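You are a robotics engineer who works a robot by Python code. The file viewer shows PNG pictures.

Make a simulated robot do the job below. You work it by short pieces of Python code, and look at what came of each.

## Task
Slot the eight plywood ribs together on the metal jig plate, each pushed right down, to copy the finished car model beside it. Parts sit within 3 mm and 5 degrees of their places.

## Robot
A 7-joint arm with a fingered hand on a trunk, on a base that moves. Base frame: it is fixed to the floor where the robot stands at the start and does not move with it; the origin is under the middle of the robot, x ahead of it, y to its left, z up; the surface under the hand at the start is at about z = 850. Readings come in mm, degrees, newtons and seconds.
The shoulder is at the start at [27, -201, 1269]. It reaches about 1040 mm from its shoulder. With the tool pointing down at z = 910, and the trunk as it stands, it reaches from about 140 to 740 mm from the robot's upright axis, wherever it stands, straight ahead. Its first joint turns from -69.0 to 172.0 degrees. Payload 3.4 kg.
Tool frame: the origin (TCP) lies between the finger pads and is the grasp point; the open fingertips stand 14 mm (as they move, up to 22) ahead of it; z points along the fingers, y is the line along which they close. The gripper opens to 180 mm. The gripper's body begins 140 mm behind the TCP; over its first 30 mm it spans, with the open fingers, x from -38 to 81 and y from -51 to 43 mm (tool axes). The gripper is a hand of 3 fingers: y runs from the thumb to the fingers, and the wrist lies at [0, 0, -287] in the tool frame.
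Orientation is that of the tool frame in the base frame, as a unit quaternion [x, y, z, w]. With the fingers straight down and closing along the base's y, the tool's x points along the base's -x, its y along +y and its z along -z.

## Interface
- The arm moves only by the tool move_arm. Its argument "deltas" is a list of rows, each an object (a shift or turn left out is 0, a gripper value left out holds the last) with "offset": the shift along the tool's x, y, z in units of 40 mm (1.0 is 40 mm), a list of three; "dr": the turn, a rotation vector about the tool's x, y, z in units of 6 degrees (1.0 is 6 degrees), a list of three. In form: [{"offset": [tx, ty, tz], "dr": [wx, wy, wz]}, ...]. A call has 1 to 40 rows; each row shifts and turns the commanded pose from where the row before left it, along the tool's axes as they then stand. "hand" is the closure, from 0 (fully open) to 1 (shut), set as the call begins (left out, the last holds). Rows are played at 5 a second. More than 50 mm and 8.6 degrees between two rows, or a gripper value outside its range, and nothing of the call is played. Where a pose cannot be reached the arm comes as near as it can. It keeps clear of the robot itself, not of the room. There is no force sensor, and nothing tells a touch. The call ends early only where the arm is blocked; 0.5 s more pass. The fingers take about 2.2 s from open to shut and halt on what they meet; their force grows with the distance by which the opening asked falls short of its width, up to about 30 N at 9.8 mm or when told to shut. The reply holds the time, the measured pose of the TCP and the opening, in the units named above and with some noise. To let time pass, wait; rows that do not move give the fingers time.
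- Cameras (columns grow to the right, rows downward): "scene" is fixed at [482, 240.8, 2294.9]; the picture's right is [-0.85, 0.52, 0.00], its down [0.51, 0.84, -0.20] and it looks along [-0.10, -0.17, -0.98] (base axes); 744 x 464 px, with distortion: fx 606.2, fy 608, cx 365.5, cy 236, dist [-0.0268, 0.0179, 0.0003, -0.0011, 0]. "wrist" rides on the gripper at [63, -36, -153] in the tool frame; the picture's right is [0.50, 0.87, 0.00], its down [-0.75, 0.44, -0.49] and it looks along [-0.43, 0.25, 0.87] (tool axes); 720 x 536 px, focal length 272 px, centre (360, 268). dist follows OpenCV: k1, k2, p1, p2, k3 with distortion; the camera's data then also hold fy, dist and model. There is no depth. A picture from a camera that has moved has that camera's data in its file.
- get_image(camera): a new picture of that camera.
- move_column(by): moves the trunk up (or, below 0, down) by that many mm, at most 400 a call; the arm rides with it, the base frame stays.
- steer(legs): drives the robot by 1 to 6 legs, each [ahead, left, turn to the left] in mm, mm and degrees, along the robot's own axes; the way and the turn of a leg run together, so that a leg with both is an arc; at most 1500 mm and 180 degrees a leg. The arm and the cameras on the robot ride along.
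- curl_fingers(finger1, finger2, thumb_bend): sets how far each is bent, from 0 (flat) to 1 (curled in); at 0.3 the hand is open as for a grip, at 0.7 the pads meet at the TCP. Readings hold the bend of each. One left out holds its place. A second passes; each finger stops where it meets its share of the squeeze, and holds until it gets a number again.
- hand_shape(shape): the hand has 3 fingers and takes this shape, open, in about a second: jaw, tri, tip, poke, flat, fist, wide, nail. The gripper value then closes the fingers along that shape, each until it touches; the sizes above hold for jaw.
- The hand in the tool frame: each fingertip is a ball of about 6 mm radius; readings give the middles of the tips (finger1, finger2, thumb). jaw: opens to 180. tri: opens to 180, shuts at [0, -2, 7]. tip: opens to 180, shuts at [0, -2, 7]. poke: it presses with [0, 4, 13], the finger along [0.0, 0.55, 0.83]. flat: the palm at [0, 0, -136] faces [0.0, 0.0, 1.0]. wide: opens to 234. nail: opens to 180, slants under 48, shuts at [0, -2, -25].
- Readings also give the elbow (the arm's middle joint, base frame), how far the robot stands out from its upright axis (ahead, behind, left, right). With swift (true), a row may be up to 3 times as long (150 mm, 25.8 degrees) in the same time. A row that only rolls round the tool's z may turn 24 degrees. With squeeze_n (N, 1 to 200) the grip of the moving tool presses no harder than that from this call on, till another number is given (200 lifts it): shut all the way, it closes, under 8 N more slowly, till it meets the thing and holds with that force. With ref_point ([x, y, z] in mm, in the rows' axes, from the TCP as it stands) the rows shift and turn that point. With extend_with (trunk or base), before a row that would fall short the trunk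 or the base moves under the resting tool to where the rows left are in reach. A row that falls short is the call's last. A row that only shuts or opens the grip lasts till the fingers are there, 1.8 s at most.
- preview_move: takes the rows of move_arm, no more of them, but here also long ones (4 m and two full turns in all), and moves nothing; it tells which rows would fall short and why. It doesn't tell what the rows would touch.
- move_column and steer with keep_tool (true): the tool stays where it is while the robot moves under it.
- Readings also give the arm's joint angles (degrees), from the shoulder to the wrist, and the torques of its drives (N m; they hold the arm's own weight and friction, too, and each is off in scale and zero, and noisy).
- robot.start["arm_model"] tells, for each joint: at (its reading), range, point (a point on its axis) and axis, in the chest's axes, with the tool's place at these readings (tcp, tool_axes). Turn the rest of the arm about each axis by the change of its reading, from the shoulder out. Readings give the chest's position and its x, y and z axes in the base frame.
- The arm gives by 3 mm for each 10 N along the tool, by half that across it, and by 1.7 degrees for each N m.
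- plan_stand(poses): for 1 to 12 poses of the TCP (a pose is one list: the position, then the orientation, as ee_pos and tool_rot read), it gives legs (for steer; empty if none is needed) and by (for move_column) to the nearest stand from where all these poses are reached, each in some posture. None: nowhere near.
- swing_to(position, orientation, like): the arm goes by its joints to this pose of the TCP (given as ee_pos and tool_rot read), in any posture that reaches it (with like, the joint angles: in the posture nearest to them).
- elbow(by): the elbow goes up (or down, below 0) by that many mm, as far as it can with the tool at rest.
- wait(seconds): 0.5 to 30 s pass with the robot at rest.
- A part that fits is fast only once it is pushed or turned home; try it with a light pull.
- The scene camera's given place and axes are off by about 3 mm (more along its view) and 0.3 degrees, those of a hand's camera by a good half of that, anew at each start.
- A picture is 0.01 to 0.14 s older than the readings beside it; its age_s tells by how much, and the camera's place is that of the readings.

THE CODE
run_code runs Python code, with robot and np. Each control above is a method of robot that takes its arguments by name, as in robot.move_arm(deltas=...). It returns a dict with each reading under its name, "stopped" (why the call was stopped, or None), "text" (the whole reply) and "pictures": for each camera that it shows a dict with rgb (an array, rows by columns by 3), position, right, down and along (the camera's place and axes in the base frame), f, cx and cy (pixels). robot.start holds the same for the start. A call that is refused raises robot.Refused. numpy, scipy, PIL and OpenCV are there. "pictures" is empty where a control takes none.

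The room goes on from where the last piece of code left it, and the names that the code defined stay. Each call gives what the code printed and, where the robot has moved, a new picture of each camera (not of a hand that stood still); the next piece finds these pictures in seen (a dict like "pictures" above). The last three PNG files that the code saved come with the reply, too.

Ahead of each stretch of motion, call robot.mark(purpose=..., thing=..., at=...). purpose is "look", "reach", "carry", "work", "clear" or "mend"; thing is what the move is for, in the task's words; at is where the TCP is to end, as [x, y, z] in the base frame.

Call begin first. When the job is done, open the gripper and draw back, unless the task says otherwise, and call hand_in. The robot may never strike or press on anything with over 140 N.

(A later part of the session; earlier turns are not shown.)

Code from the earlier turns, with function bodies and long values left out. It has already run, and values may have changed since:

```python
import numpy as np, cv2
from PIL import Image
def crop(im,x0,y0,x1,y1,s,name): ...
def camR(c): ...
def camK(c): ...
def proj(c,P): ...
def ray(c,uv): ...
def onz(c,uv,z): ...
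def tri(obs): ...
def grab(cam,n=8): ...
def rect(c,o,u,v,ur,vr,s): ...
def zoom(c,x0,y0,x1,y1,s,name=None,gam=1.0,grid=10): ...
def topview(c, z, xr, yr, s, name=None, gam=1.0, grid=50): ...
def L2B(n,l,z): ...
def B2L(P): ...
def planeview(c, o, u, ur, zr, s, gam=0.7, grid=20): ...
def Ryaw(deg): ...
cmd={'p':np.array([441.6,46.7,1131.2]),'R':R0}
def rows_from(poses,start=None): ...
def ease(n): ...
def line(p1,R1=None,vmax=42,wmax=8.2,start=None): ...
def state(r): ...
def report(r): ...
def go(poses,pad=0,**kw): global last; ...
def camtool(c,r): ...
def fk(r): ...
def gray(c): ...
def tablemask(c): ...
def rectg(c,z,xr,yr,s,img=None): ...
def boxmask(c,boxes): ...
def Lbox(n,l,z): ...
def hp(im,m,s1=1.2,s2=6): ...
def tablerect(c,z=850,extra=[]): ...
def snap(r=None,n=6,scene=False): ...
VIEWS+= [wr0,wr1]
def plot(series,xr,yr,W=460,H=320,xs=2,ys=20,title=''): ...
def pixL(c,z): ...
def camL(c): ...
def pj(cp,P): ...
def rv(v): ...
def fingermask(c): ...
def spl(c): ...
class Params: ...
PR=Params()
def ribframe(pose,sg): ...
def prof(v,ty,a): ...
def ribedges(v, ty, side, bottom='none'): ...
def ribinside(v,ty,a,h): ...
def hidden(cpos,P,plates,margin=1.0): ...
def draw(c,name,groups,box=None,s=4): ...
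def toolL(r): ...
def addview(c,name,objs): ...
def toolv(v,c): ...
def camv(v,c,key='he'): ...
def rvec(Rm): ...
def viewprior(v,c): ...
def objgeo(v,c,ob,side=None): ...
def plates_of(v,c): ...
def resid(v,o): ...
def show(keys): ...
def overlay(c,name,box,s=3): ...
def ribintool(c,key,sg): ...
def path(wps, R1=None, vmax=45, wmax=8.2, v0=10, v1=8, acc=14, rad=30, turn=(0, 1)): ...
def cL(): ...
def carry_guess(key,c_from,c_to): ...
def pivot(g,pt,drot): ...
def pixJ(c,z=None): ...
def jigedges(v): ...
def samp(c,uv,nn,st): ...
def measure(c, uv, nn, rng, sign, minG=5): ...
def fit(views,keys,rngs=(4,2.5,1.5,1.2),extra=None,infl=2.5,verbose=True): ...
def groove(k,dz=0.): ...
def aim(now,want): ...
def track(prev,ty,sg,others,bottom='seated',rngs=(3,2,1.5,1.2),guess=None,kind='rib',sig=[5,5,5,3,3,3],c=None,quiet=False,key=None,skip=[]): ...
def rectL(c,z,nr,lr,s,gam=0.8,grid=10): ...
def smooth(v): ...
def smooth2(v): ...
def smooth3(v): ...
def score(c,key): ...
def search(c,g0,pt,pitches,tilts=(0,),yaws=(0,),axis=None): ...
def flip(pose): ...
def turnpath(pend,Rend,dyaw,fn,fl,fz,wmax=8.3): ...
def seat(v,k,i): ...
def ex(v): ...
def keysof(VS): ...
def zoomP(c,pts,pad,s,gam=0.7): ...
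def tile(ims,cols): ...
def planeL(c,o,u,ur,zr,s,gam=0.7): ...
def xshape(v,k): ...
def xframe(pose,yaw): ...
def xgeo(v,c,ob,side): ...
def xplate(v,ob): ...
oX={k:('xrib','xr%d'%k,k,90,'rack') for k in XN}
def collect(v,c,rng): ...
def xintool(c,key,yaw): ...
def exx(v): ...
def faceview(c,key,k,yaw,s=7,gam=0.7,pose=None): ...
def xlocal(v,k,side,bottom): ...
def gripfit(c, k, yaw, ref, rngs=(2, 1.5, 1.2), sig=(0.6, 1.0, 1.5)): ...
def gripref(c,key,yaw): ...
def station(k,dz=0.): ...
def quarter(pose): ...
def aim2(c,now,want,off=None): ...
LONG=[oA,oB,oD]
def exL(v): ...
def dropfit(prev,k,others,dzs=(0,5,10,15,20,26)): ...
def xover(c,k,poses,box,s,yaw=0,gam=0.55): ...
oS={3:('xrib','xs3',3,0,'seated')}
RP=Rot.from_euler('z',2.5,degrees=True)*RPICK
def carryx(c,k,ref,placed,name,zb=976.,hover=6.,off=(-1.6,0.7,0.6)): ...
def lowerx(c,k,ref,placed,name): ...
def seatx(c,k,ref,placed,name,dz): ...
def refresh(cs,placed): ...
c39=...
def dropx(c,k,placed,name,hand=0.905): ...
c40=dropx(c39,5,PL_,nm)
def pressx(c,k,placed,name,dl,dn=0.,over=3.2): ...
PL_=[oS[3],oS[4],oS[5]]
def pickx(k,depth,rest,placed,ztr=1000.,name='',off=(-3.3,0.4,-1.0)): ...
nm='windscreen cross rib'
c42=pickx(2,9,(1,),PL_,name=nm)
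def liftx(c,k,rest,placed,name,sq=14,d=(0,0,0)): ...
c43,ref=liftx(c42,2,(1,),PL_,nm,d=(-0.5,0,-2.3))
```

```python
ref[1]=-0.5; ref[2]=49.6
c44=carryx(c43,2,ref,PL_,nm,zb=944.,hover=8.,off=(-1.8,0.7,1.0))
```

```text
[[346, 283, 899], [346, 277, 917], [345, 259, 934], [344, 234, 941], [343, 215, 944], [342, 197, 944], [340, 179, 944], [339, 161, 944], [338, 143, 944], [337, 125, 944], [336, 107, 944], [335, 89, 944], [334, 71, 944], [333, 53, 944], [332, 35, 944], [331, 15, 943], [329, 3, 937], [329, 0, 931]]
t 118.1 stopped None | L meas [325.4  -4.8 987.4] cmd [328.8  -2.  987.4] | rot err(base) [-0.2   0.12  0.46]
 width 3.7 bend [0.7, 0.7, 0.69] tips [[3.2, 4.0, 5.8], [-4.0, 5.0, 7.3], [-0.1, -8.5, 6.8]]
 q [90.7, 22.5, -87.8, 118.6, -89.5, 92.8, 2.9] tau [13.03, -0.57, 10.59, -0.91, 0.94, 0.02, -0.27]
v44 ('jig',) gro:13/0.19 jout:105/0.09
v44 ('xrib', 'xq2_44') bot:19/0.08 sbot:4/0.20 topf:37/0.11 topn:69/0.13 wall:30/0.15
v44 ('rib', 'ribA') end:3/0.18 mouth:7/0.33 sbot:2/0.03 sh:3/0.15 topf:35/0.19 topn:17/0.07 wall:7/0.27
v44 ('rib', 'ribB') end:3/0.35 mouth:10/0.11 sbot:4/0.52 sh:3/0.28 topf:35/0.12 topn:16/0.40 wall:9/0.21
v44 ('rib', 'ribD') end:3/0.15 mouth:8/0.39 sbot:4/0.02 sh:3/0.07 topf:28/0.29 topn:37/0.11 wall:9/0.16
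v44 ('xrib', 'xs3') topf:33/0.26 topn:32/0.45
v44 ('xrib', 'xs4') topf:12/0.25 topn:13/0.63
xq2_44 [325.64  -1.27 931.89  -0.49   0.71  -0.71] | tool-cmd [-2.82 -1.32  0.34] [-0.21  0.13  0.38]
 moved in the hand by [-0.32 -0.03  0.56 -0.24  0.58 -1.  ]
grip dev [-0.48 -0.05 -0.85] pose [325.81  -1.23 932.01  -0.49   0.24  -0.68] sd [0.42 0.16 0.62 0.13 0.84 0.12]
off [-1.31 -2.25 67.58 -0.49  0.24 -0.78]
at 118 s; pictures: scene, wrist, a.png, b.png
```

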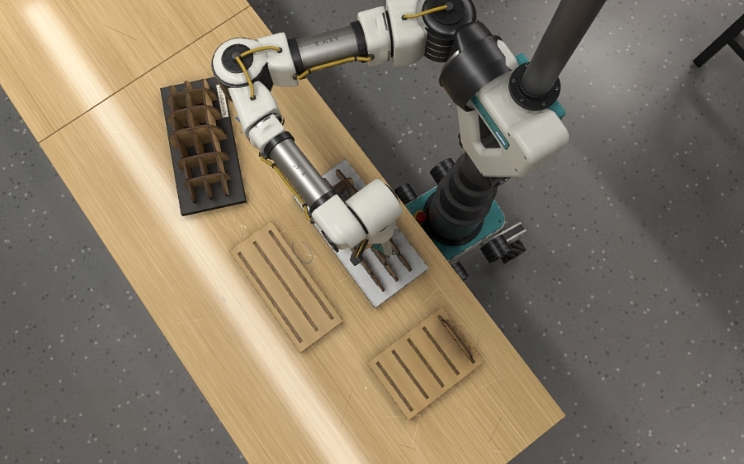

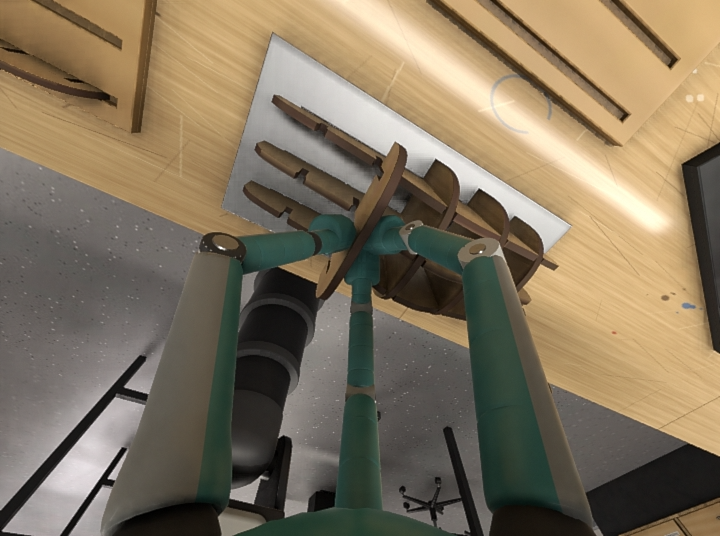

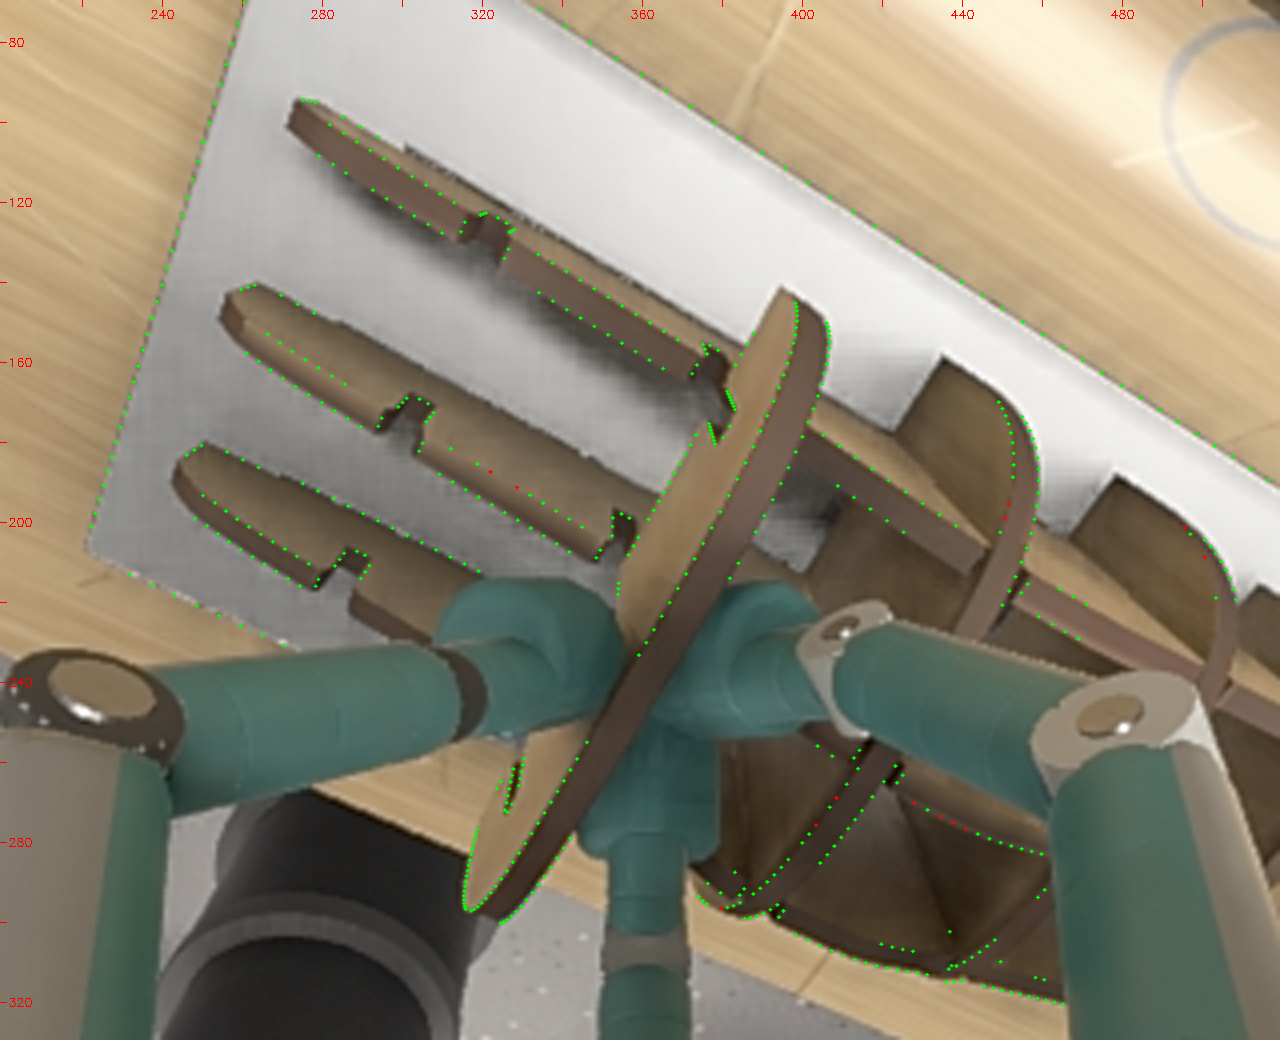

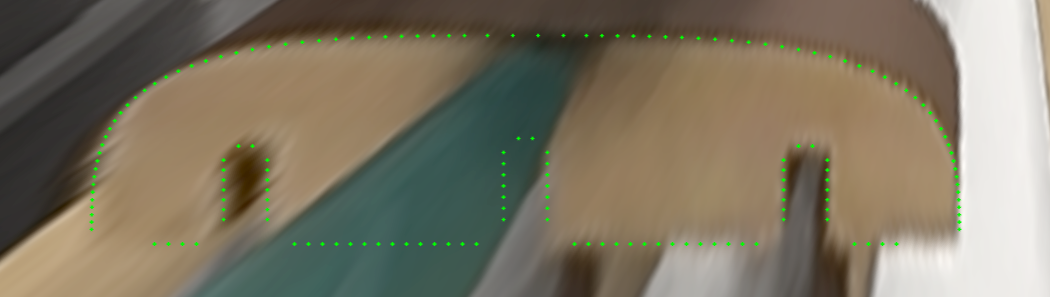

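```python
def lowerx(c,k,ref,placed,name):
    H=PR.v['x%d'%k][1]; now=PR.v[c['key']].copy()
    now[0]+=np.radians(now[4])*15; now[4]*=0.5
    p1,R1=aim2(c,now,station(k,H+5.)); p2,R2=aim2(c,now,station(k,H/2+6.))
    robot.mark(purpose='carry',thing=name,at=[float(v) for v in p2])
    go([(p1,R1)]+line(p2,R2,vmax=9,start=(p1,R1)))
    c2=track(c,k,0,LONG+placed,kind='xrib',bottom='free',rngs=(3,2,1.5,1.2),quiet=True)
    c2['carried']=carry_guess(c['key'],c,c2); print('carried',(c2['carried']-station(k)).round(2))
    gripfit(c2,k,0,ref); print('off',(PR.v[c2['key']]-station(k)).round(2))
    return c2
ref[2]=49.0
c45=lowerx(c44,2,ref,PL_,nm)
e=PR.v[c45['key']]-station(2)
if abs(e[1])<1.5 and abs(c45['carried'][0]-station(2)[0])<1.6 and abs(e[5])<1.2: c46=seatx(c45,2,ref,PL_,nm,23.)
```

```text
t 121.1 stopped None | L meas [328.1   0.3 957.3] cmd [329.9  -0.2 955.6] | rot err(base) [ 0.12 -0.12  0.14]
 width 3.2 bend [0.7, 0.7, 0.69] tips [[3.9, 4.9, 7.3], [-4.0, 5.0, 7.3], [-0.1, -8.5, 6.8]]
 q [87.9, 22.7, -90.0, 118.8, -93.7, 90.5, 2.2] tau [13.64, -0.78, 11.04, -0.27, 0.99, -0.26, -0.28]
xq2_45 [327.86   1.42 900.29  -0.7   -0.03   0.01] | tool-cmd [-2.35 -0.1   0.84] [-0.04 -0.07  0.21]
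 moved in the hand by [ 0.15 -0.95 -0.39 -0.89  0.09  0.07]
carried [ 0.58  1.36 36.25  0.19 -0.12 -0.16]
grip dev [-0.35  0.08 -0.19] pose [328.14   1.49 900.61  -0.7   -0.77   0.08] sd [0.49 0.18 0.68 0.14 0.94 0.12]
off [ 1.02  0.48 36.19 -0.7  -0.77 -0.02]
t 122.8 stopped None | L meas [328.2   0.3 945.3] cmd [329.4  -1.4 942.3] | rot err(base) [-0.13 -0.05  0.12]
 width 3.7 bend [0.7, 0.7, 0.69] tips [[3.9, 4.9, 7.3], [-4.0, 5.0, 7.3], [-0.1, -8.5, 6.8]]
 q [86.8, 23.2, -90.6, 118.8, -95.0, 89.4, 1.7] tau [12.24, -1.27, 9.52, -0.42, 0.58, -0.83, -0.27]
xq2_46 [327.52   0.87 889.44  -1.72   0.13  -0.08] | tool-cmd [-2.04  1.15  2.97] [-0.04 -0.01  0.2 ]
 moved in the hand by [-0.31 -1.39 -0.09 -1.72  0.84 -0.16]
grip dev [-0.63  0.   -0.13] pose [327.53   0.87 889.49  -1.74  -0.01  -0.07] sd [0.6  0.19 0.85 0.14 1.21 0.13]
off [ 0.41 -0.15 25.06 -1.74 -0.01 -0.17]
at 123 s; pictures: scene, wrist, a.png
```

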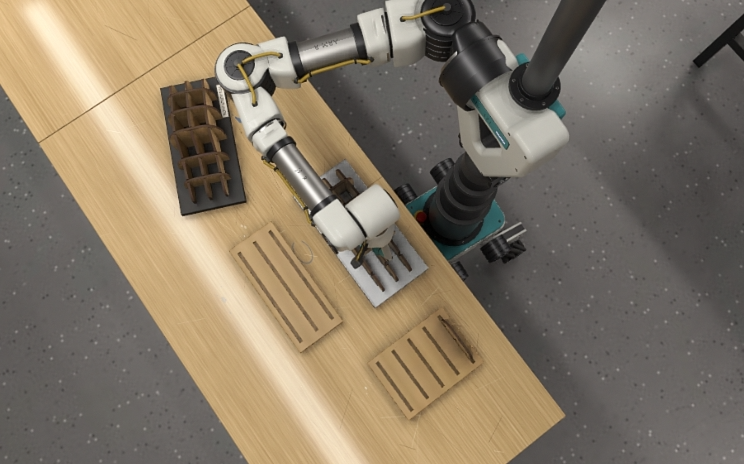

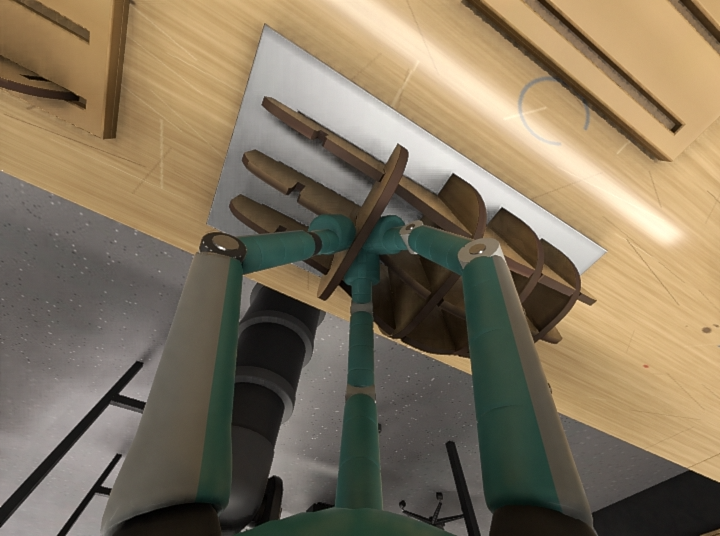

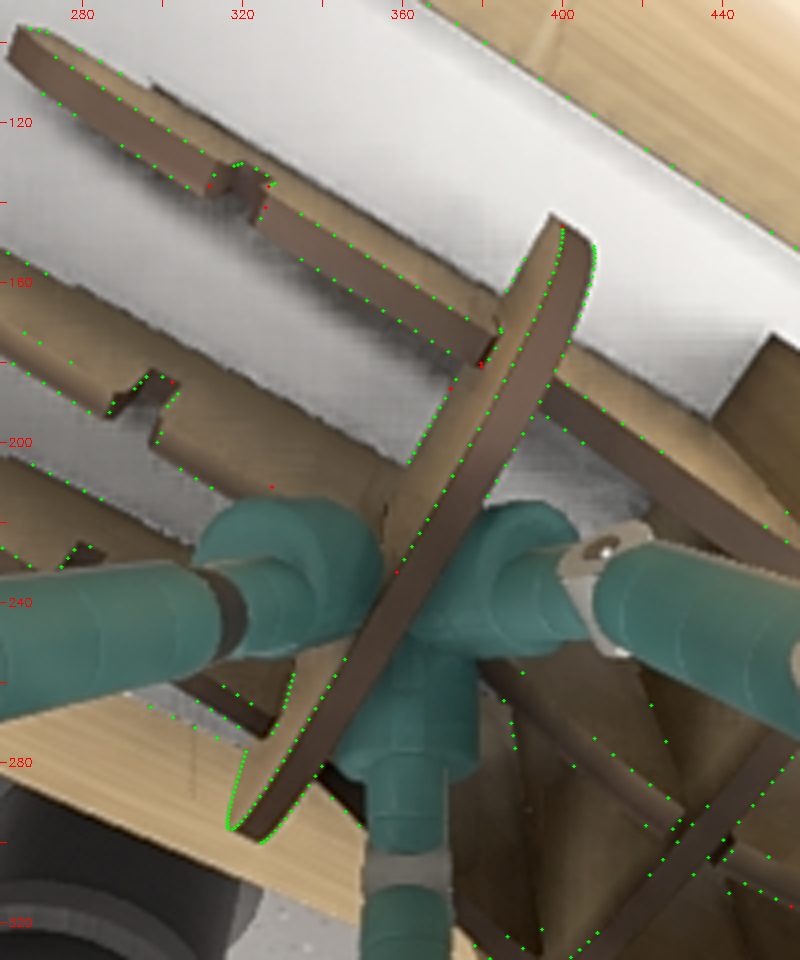

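```python
c47=dropx(c46,2,PL_,nm)
```

```text
t 124.3 stopped None | L meas [328.1   0.3 943.3] cmd [329.4  -1.4 942.3] | rot err(base) [0.1  0.08 0.12]
 width 17.5 bend [0.66, 0.66, 0.66] tips [[13.2, 8.2, 7.3], [-14.2, 7.8, 6.7], [-0.2, -15.4, 6.6]]
 q [86.6, 23.4, -90.7, 118.8, -95.3, 89.2, 1.6] tau [13.63, 0.28, 10.91, 0.4, 1.0, -0.02, -0.3]
xq2_47 [327.07   0.92 864.24  -0.06  -0.05  -0.05] | tool-cmd [-1.83  1.24  0.64] [0.04 0.06 0.19]
 moved in the hand by [ -0.62  -0.1  -22.9    1.59  -0.08   0.02]
off [-0.05 -0.09 -0.18 -0.06 -0.05 -0.15] [0.44 0.5  0.88 0.47 0.48 0.14] score 63.677451455558646
at 124 s; pictures: scene, wrist, a.png
```

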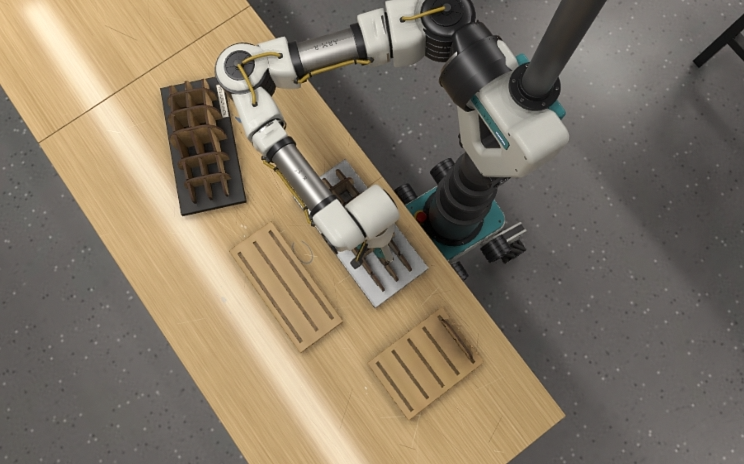

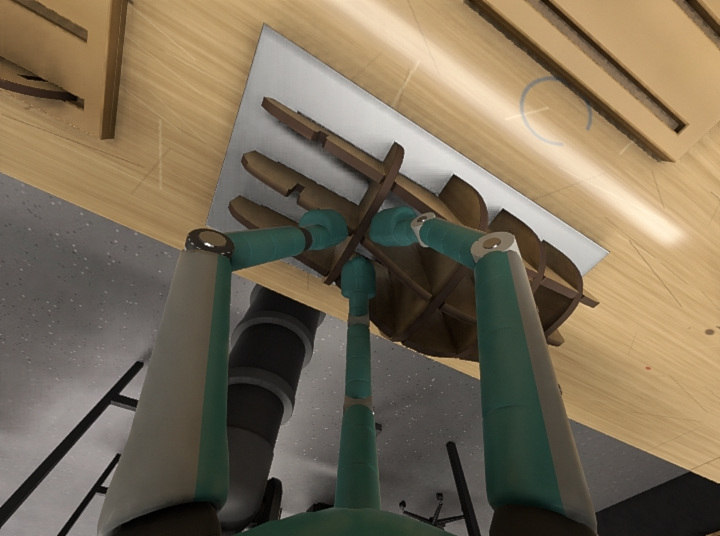

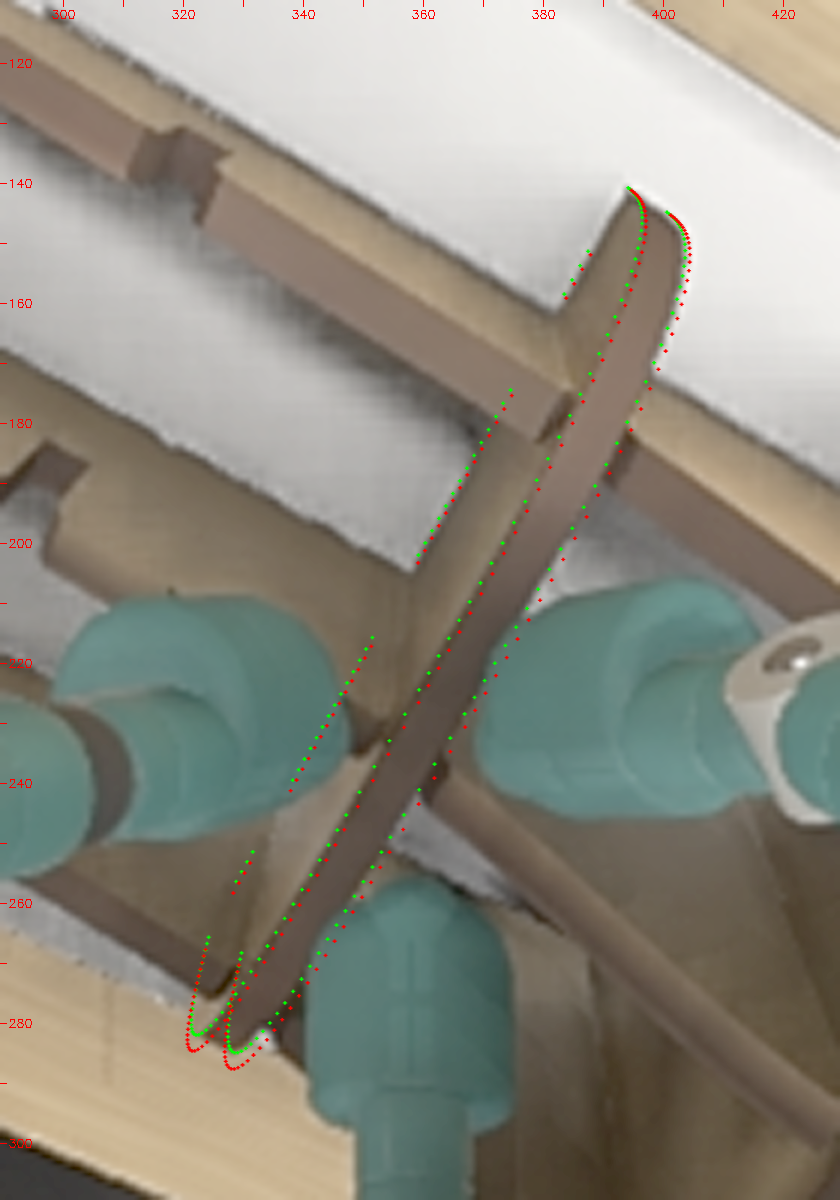

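```python
c48=pressx(c47,2,PL_,nm,5.5,0.)
PL_=[oS[2],oS[3],oS[4],oS[5]]
nm='lowest cross rib (nose)'
c49=pickx(1,8.5,(),PL_,name=nm,ztr=965.,off=(-2.8,0.5,0.6))
```

```text
t 125.7 stopped None | L meas [327.8   3.5 938.6] cmd [329.4   4.1 933.8] | rot err(base) [ 0.1  -0.04  0.12]
 width 1.3 bend [0.7, 0.71, 0.7] tips [[5.0, 2.0, 6.3], [-2.9, 2.4, 5.9], [0.0, -6.6, 7.4]]
 q [86.2, 22.5, -91.0, 118.2, -95.9, 89.1, 2.0] tau [10.0, -1.33, 5.11, 0.61, 0.67, -0.55, -0.28]
xq2_48 [327.02   0.99 864.09  -0.18  -0.03  -0.06] | tool-cmd [-1.63  0.4   5.48] [ 0.08 -0.16  0.17]
 moved in the hand by [-0.54 -4.65  3.56 -0.16  0.23  0.02]
off [-0.1  -0.02 -0.34 -0.18 -0.03 -0.16] [0.43 0.55 0.81 0.57 0.48 0.15]
16 [300.9 285.7 899.1] every row is in reach
[[329, 5, 950], [327, 25, 962], [325, 48, 962], [323, 71, 961], [320, 93, 959], [318, 116, 958], [316, 139, 956], [313, 162, 955], [311, 184, 954], [309, 207, 952], [307, 230, 951], [304, 252, 949], [302, 277, 942], [301, 286, 921], [301, 286, 906], [301, 286, 899]]
t 129.9 stopped None | L meas [299.3 287.8 900. ] cmd [300.9 285.7 899.1] | rot err(base) [-0.15 -0.13  0.02]
 width 27.2 bend [0.64, 0.64, 0.64] tips [[17.1, 10.8, 6.9], [-16.7, 8.8, 7.5], [-0.7, -20.3, 7.0]]
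 q [85.6, -21.9, -96.8, 80.8, -97.7, 84.8, -79.3] tau [11.91, -1.23, 11.87, 0.14, 0.94, -0.04, -0.31]
xr1_49 [296.73 286.35 853.66  -0.     0.07   0.02] | tool-cmd [-2.2   1.86  1.11] [ 0.03 -0.18 -0.  ]
 moved in the hand by [273.94  24.37  57.54   2.74   3.24 -88.91]
top centre in tool [-1.25 -1.85 -1.09]
at 130 s; pictures: scene, wrist
```

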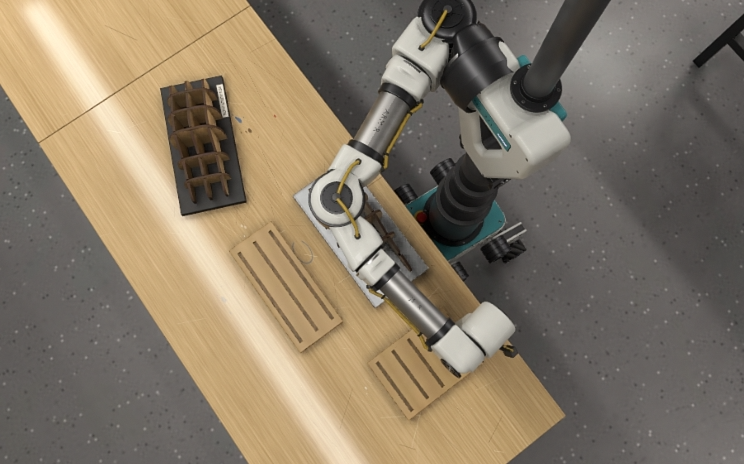

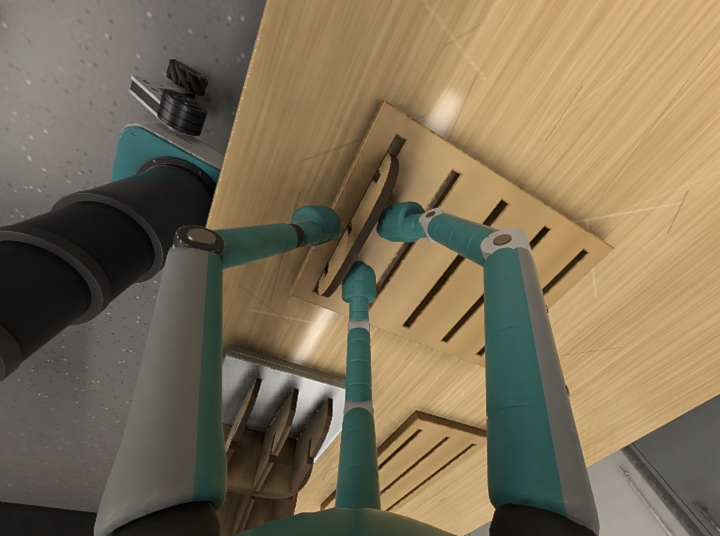

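```python
c50,ref=liftx(c49,1,(),PL_,nm)
```

```text
t 131.5 stopped None | L meas [298.9 286.3 900.9] cmd [300.9 285.7 899.1] | rot err(base) [-0.15 -0.13  0.02]
 width 4.7 bend [0.7, 0.7, 0.68] tips [[4.4, 4.7, 6.0], [-3.5, 4.3, 7.0], [0.5, -8.9, 7.1]]
 q [85.6, -21.8, -96.8, 80.9, -97.7, 84.7, -79.3] tau [11.55, -1.76, 12.0, -0.23, 0.88, -0.03, -0.31]
t 133.0 stopped None | L meas [299.6 285.6 935.7] cmd [300.9 285.7 934.1] | rot err(base) [ 0.01 -0.12 -0.05]
 width 4.8 bend [0.7, 0.7, 0.68] tips [[4.4, 4.7, 6.0], [-3.5, 4.3, 7.0], [0.5, -8.9, 7.1]]
 q [88.5, -21.6, -93.8, 81.7, -95.5, 87.1, -79.2] tau [12.07, -0.8, 12.26, -0.4, 1.07, 0.1, -0.3]
xr1_50 [298.24 286.99 888.76  -0.44  -1.86   0.22] | tool-cmd [-1.09  1.51  0.81] [ 0.08 -0.17  0.03]
 moved in the hand by [ 0.4   0.96  0.41 -0.48 -1.94  0.17]
[(113, [0.3, 1.4, 1.1, 0.6, -2.0, 0.3]), (113, [0.4, 1.0, 0.5, -0.3, -1.9, 0.2]), (113, [0.4, 0.9, 0.3, -0.6, -1.9, 0.1])]
grip dev [-0.76 -0.43 -0.24] pose [298.14 287.37 889.22   0.78  -1.92   0.38] sd [0.29 0.55 0.78 1.   0.16 0.17]
ref [ 1.3 -0.9 38.7] change [ 0.31  1.33  0.87  0.74 -2.    0.32]
at 133 s; pictures: scene, wrist, a.png, b.png
```

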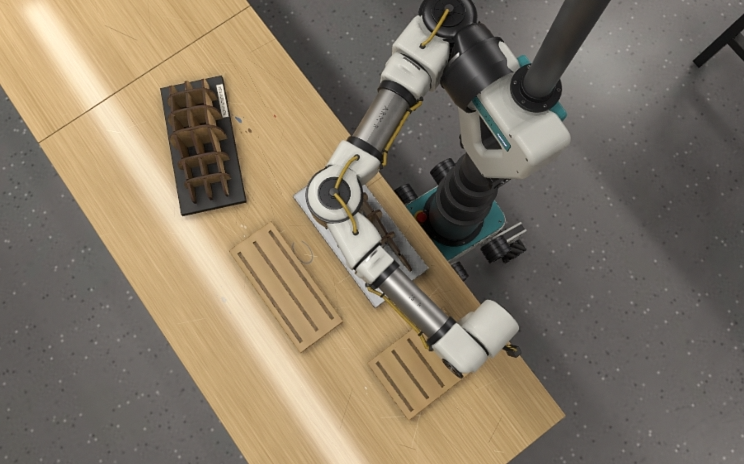

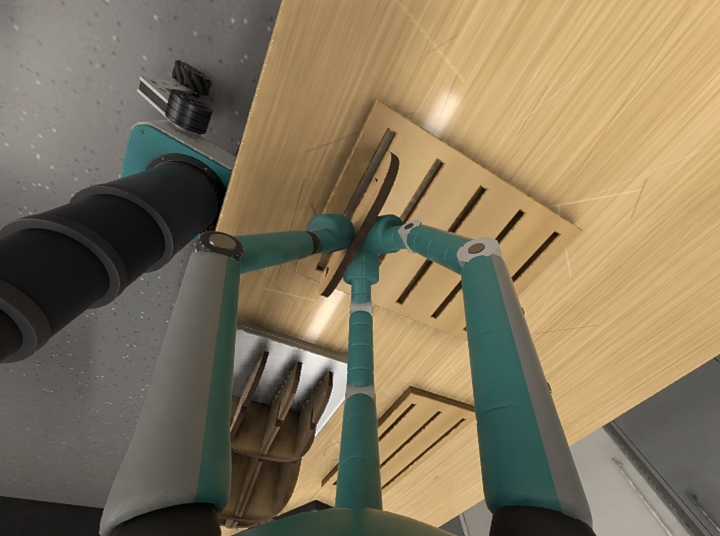

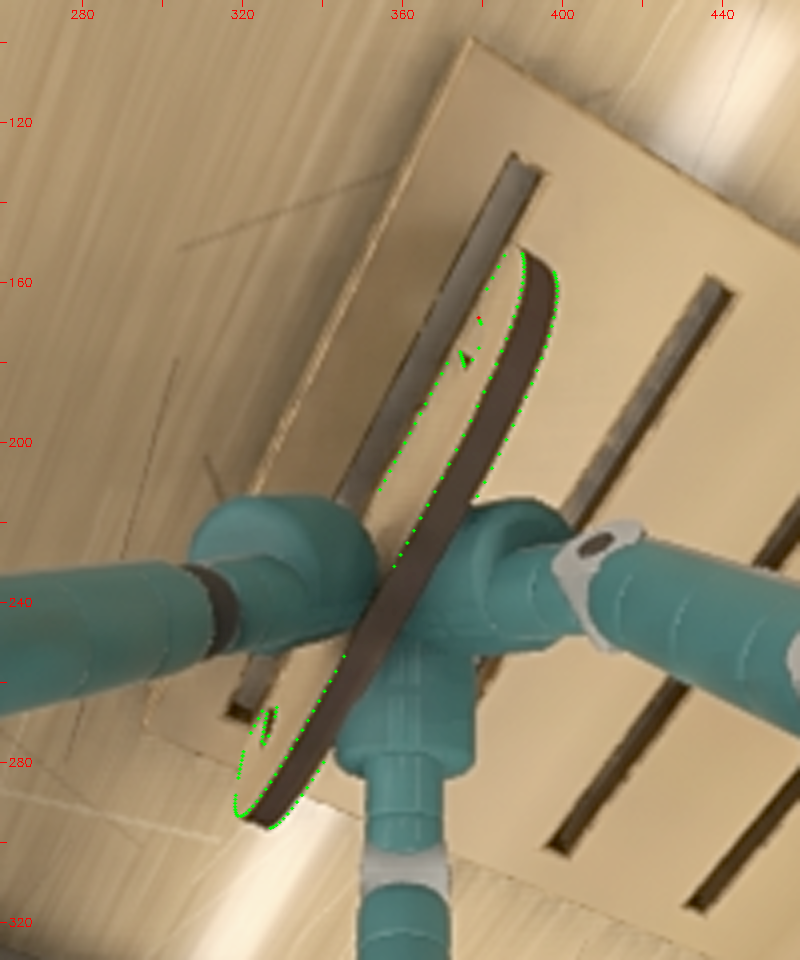

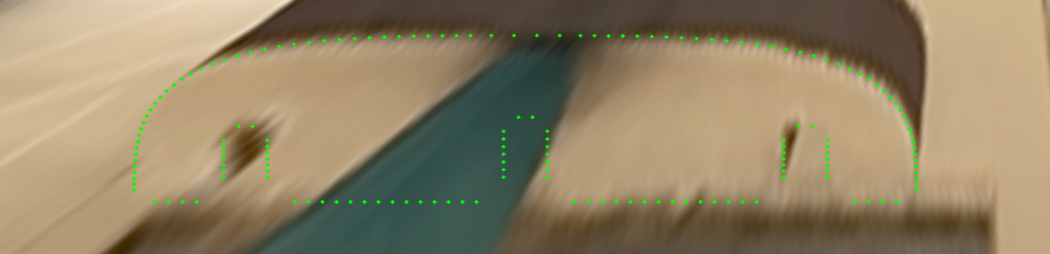

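```python
ref[:]=[0.9,-1.2,38.6]
c51=carryx(c50,1,ref,PL_,nm,zb=930.,hover=8.,off=(-2.2,-0.3,0.6))
```

```text
[[299, 282, 899], [300, 271, 914], [303, 249, 925], [305, 231, 929], [307, 216, 930], [309, 202, 930], [311, 187, 930], [313, 173, 930], [315, 158, 930], [317, 144, 930], [319, 129, 930], [321, 115, 930], [323, 100, 930], [326, 85, 930], [328, 68, 929], [329, 55, 925], [329, 51, 919]]
t 137.7 stopped None | L meas [328.3  48.  966. ] cmd [329.8  48.2 964.9] | rot err(base) [-0.2   0.17  0.09]
 width 4.8 bend [0.7, 0.7, 0.68] tips [[4.4, 4.7, 6.0], [-3.5, 4.3, 7.0], [0.5, -8.9, 7.1]]
 q [88.9, 13.8, -89.8, 112.2, -91.7, 91.9, 5.7] tau [13.94, -0.76, 11.48, -0.53, 1.01, 0.0, -0.31]
v51 ('jig',) jout:100/0.13
v51 ('xrib', 'xq1_51') bot:19/0.12 sbot:4/0.13 topf:37/0.16 topn:70/0.10 wall:28/0.11
v51 ('rib', 'ribA') end:2/0.12 mouth:4/0.18 sh:1/0.15 topf:19/0.13 topn:6/0.11 wall:1/0.25
v51 ('rib', 'ribB') end:3/0.08 mouth:2/0.41 sbot:1/0.36 sh:3/0.04 topf:22/0.32 topn:15/0.45 wall:3/0.05
v51 ('rib', 'ribD') end:3/0.10 mouth:11/0.38 sbot:1/0.24 sh:3/0.11 topf:39/0.11 topn:49/0.10 wall:7/0.22
v51 ('xrib', 'xs2') topf:35/0.11 topn:30/0.51
v51 ('xrib', 'xs3') topf:10/0.34 topn:21/0.20 wall:3/0.21
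v51 ('xrib', 'xs4') topf:15/0.22 topn:12/0.30
v51 ('xrib', 'xs5') topf:30/0.13 topn:24/0.10
xq1_51 [326.45  50.73 920.69  -1.14   0.81   0.22] | tool-cmd [-2.13  0.2   1.48] [-0.19  0.23  0.17]
 moved in the hand by [-0.32 -0.64 -0.11 -0.88  0.4  -0.01]
grip dev [-0.21 -0.1  -0.07] pose [326.49  50.76 920.79  -1.13   0.63   0.24] sd [0.42 0.18 0.74 0.15 1.01 0.13]
off [-0.54 -0.32 56.37 -1.13  0.63  0.14]
at 138 s; pictures: scene, wrist, a.png, b.png
```

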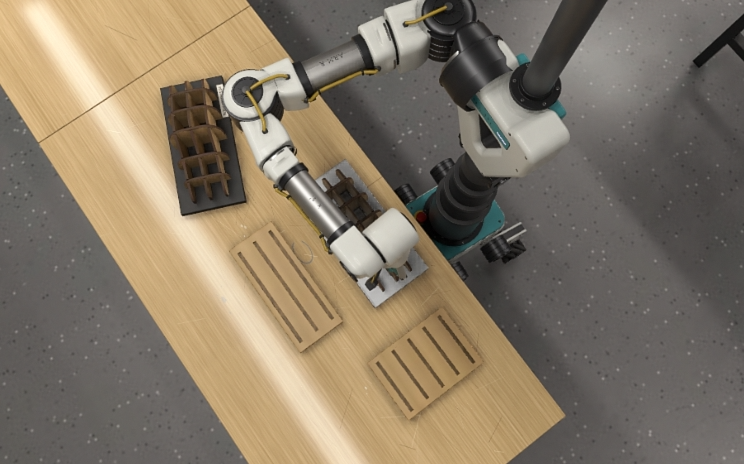

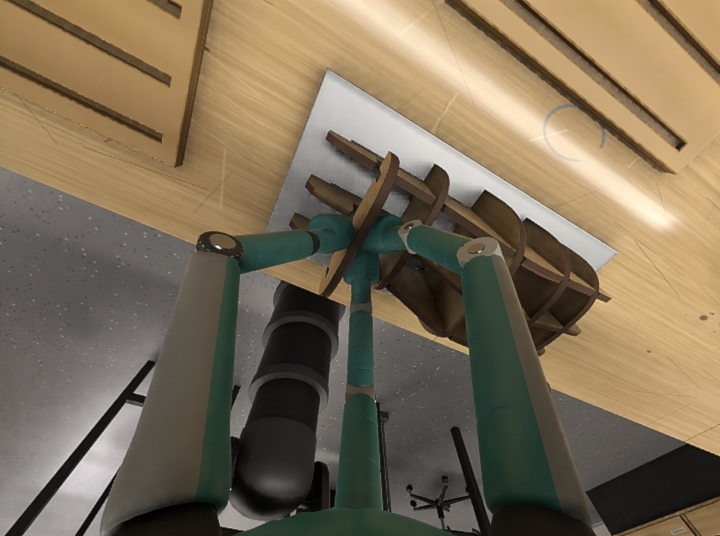

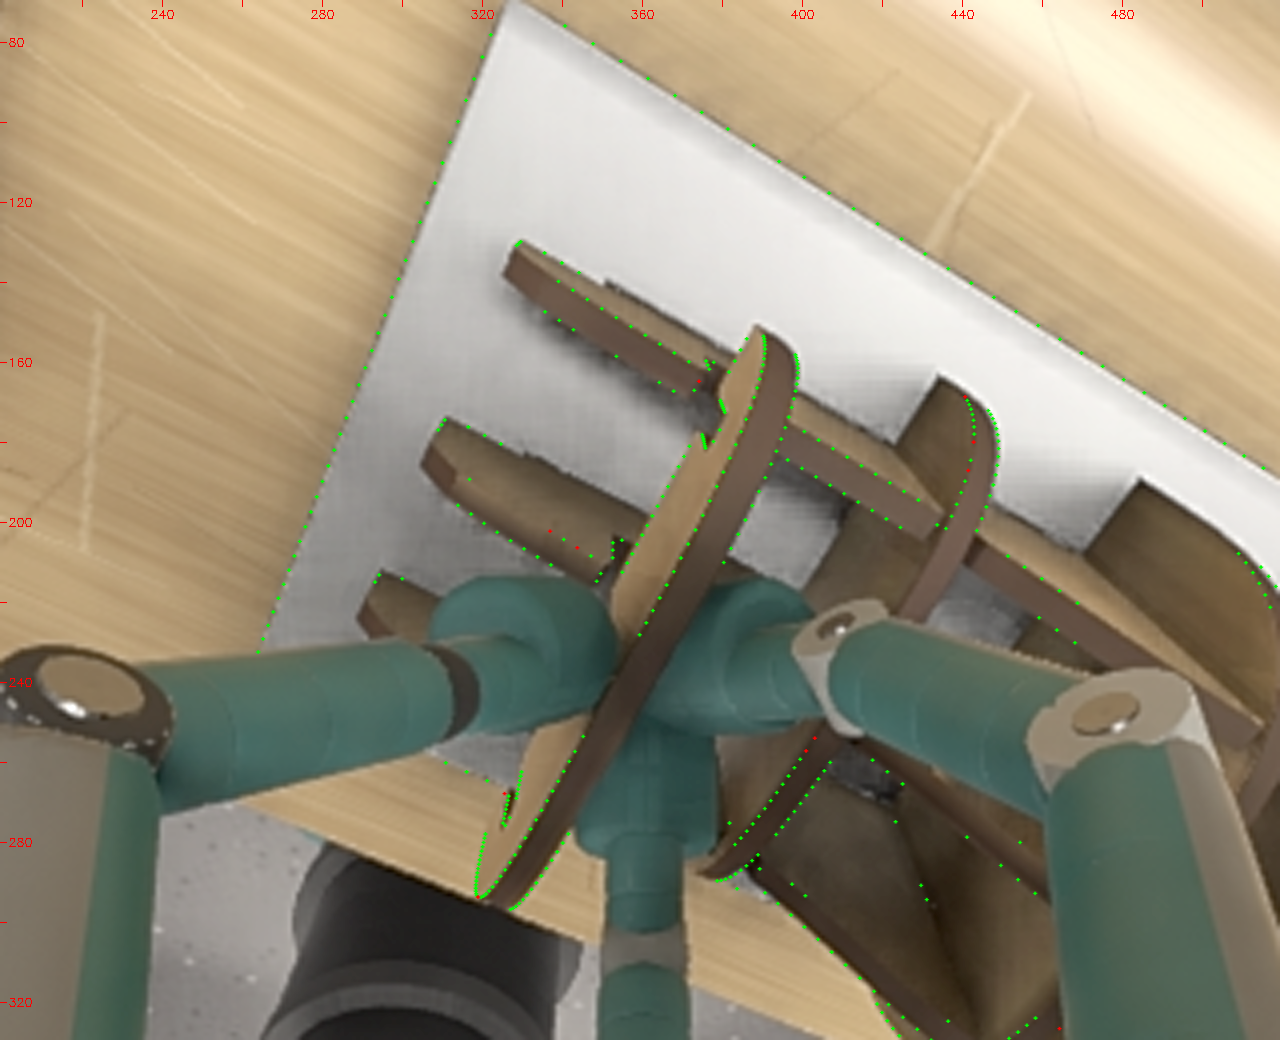

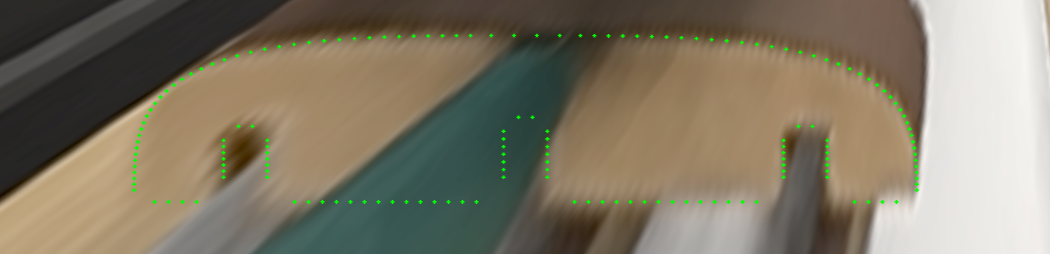

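```python
c52=lowerx(c51,1,ref,PL_,nm)
e=PR.v[c52['key']]-station(1)
if abs(e[1])<1.5 and abs(c52['carried'][0]-station(1)[0])<1.6 and abs(e[5])<1.2: c53=seatx(c52,1,ref,PL_,nm,19.5)
```

```text
t 139.2 stopped None | L meas [327.3  48.8 939.1] cmd [329.9  47.6 938.2] | rot err(base) [-0.09 -0.16  0.34]
 width 4.8 bend [0.7, 0.7, 0.68] tips [[4.4, 4.7, 6.0], [-3.5, 4.3, 7.0], [0.5, -8.9, 7.1]]
 q [86.6, 14.7, -91.7, 113.2, -95.5, 89.4, 5.9] tau [13.3, -0.94, 10.76, 0.34, 0.94, -0.16, -0.25]
xq1_52 [326.86  51.71 893.27  -0.05  -0.43   0.15] | tool-cmd [-2.97  0.92  1.05] [-0.12 -0.21  0.34]
 moved in the hand by [ 0.49 -0.13 -0.44 -0.12 -0.29 -0.12]
carried [-0.67  0.77 29.28  0.07 -0.14  0.17]
grip dev [-0.3  -0.09  0.09] pose [327.01  51.75 893.57  -0.06  -0.9    0.2 ] sd [0.39 0.16 0.7  0.15 0.96 0.12]
off [-0.02  0.68 29.15 -0.06 -0.9   0.1 ]
t 140.1 stopped None | L meas [327.4  47.7 932.1] cmd [330.6  46.9 928.5] | rot err(base) [-0.03 -0.04  0.1 ]
 width 5.2 bend [0.7, 0.71, 0.68] tips [[4.4, 4.7, 6.0], [-3.2, 4.7, 5.9], [0.5, -8.9, 7.1]]
 q [85.8, 14.9, -92.3, 112.9, -96.3, 88.8, 5.8] tau [13.18, -0.4, 10.54, -0.17, 0.7, -0.23, -0.3]
xq1_53 [327.32  51.3  884.94  -0.06  -0.27   0.01] | tool-cmd [-2.75  1.13  1.79] [-0.08 -0.03  0.09]
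 moved in the hand by [-0.48 -0.    0.37 -0.09  0.49  0.15]
grip dev [-0.18 -0.13 -0.22] pose [327.26  51.27 884.83  -0.07  -0.14  -0.01] sd [0.52 0.18 0.86 0.16 1.25 0.15]
off [ 0.23  0.2  20.4  -0.07 -0.14 -0.11]
at 140 s; pictures: scene, wrist, a.png
```

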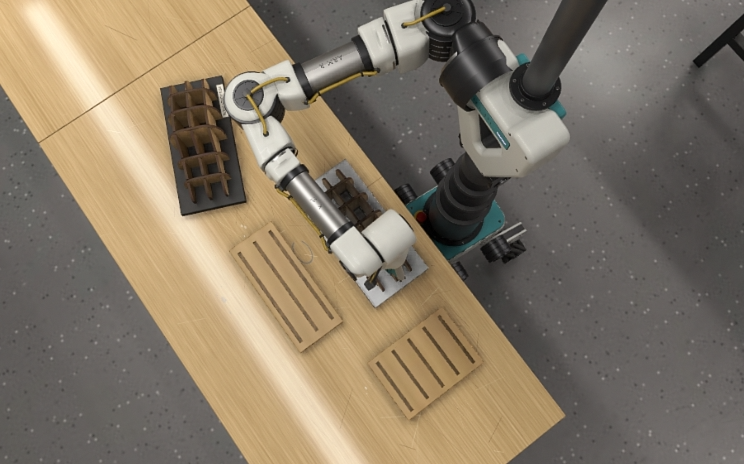

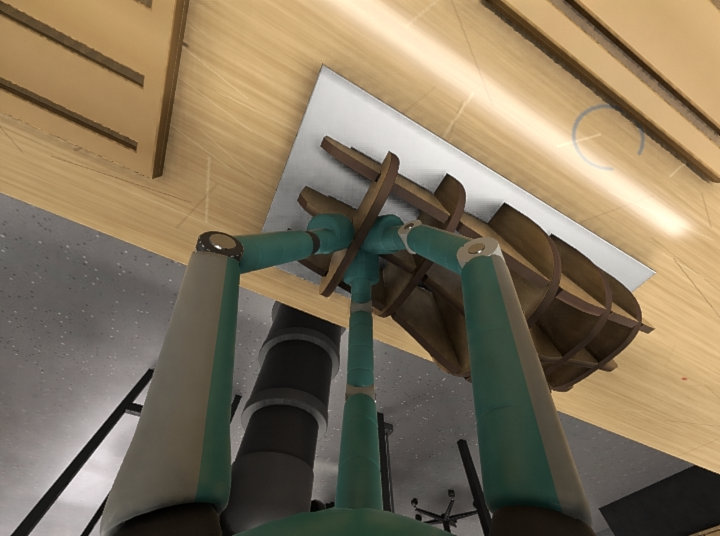

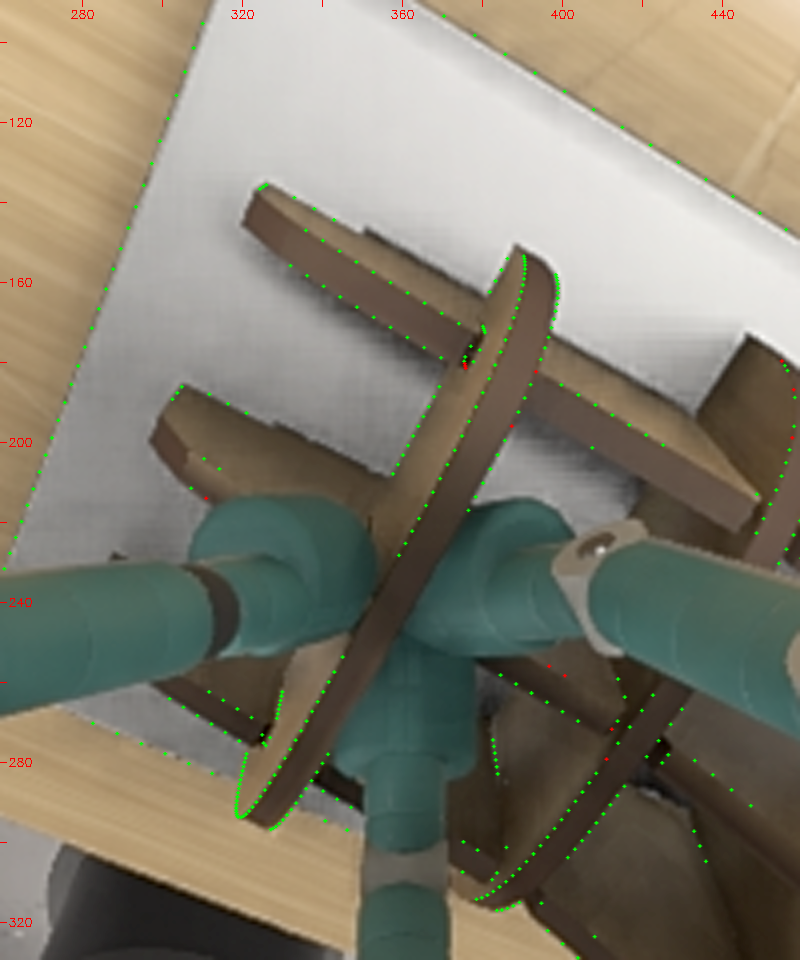

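```python
c54=dropx(c53,1,PL_,nm,hand=0.915)
```

```text
t 141.8 stopped None | L meas [327.5  48.3 928.9] cmd [330.6  46.9 928.5] | rot err(base) [-0.03 -0.04  0.1 ]
 width 13.8 bend [0.67, 0.67, 0.67] tips [[11.5, 6.5, 6.8], [-11.7, 8.0, 7.5], [0.2, -13.9, 7.1]]
 q [85.8, 14.8, -92.4, 112.9, -96.5, 88.7, 5.9] tau [13.58, 0.0, 11.24, 0.32, 0.98, -0.03, -0.28]
xq1_54 [326.79  51.27 864.17   0.03  -0.03   0.08] | tool-cmd [-3.03  1.44  0.62] [-0.07 -0.05  0.11]
 moved in the hand by [ -0.21  -0.34 -19.54   0.08   0.16   0.07]
off [-0.24  0.19 -0.25  0.03 -0.03 -0.02] [0.44 0.48 1.07 0.52 0.49 0.15] score 68.64336816812512
at 142 s; pictures: scene, wrist, a.png
```

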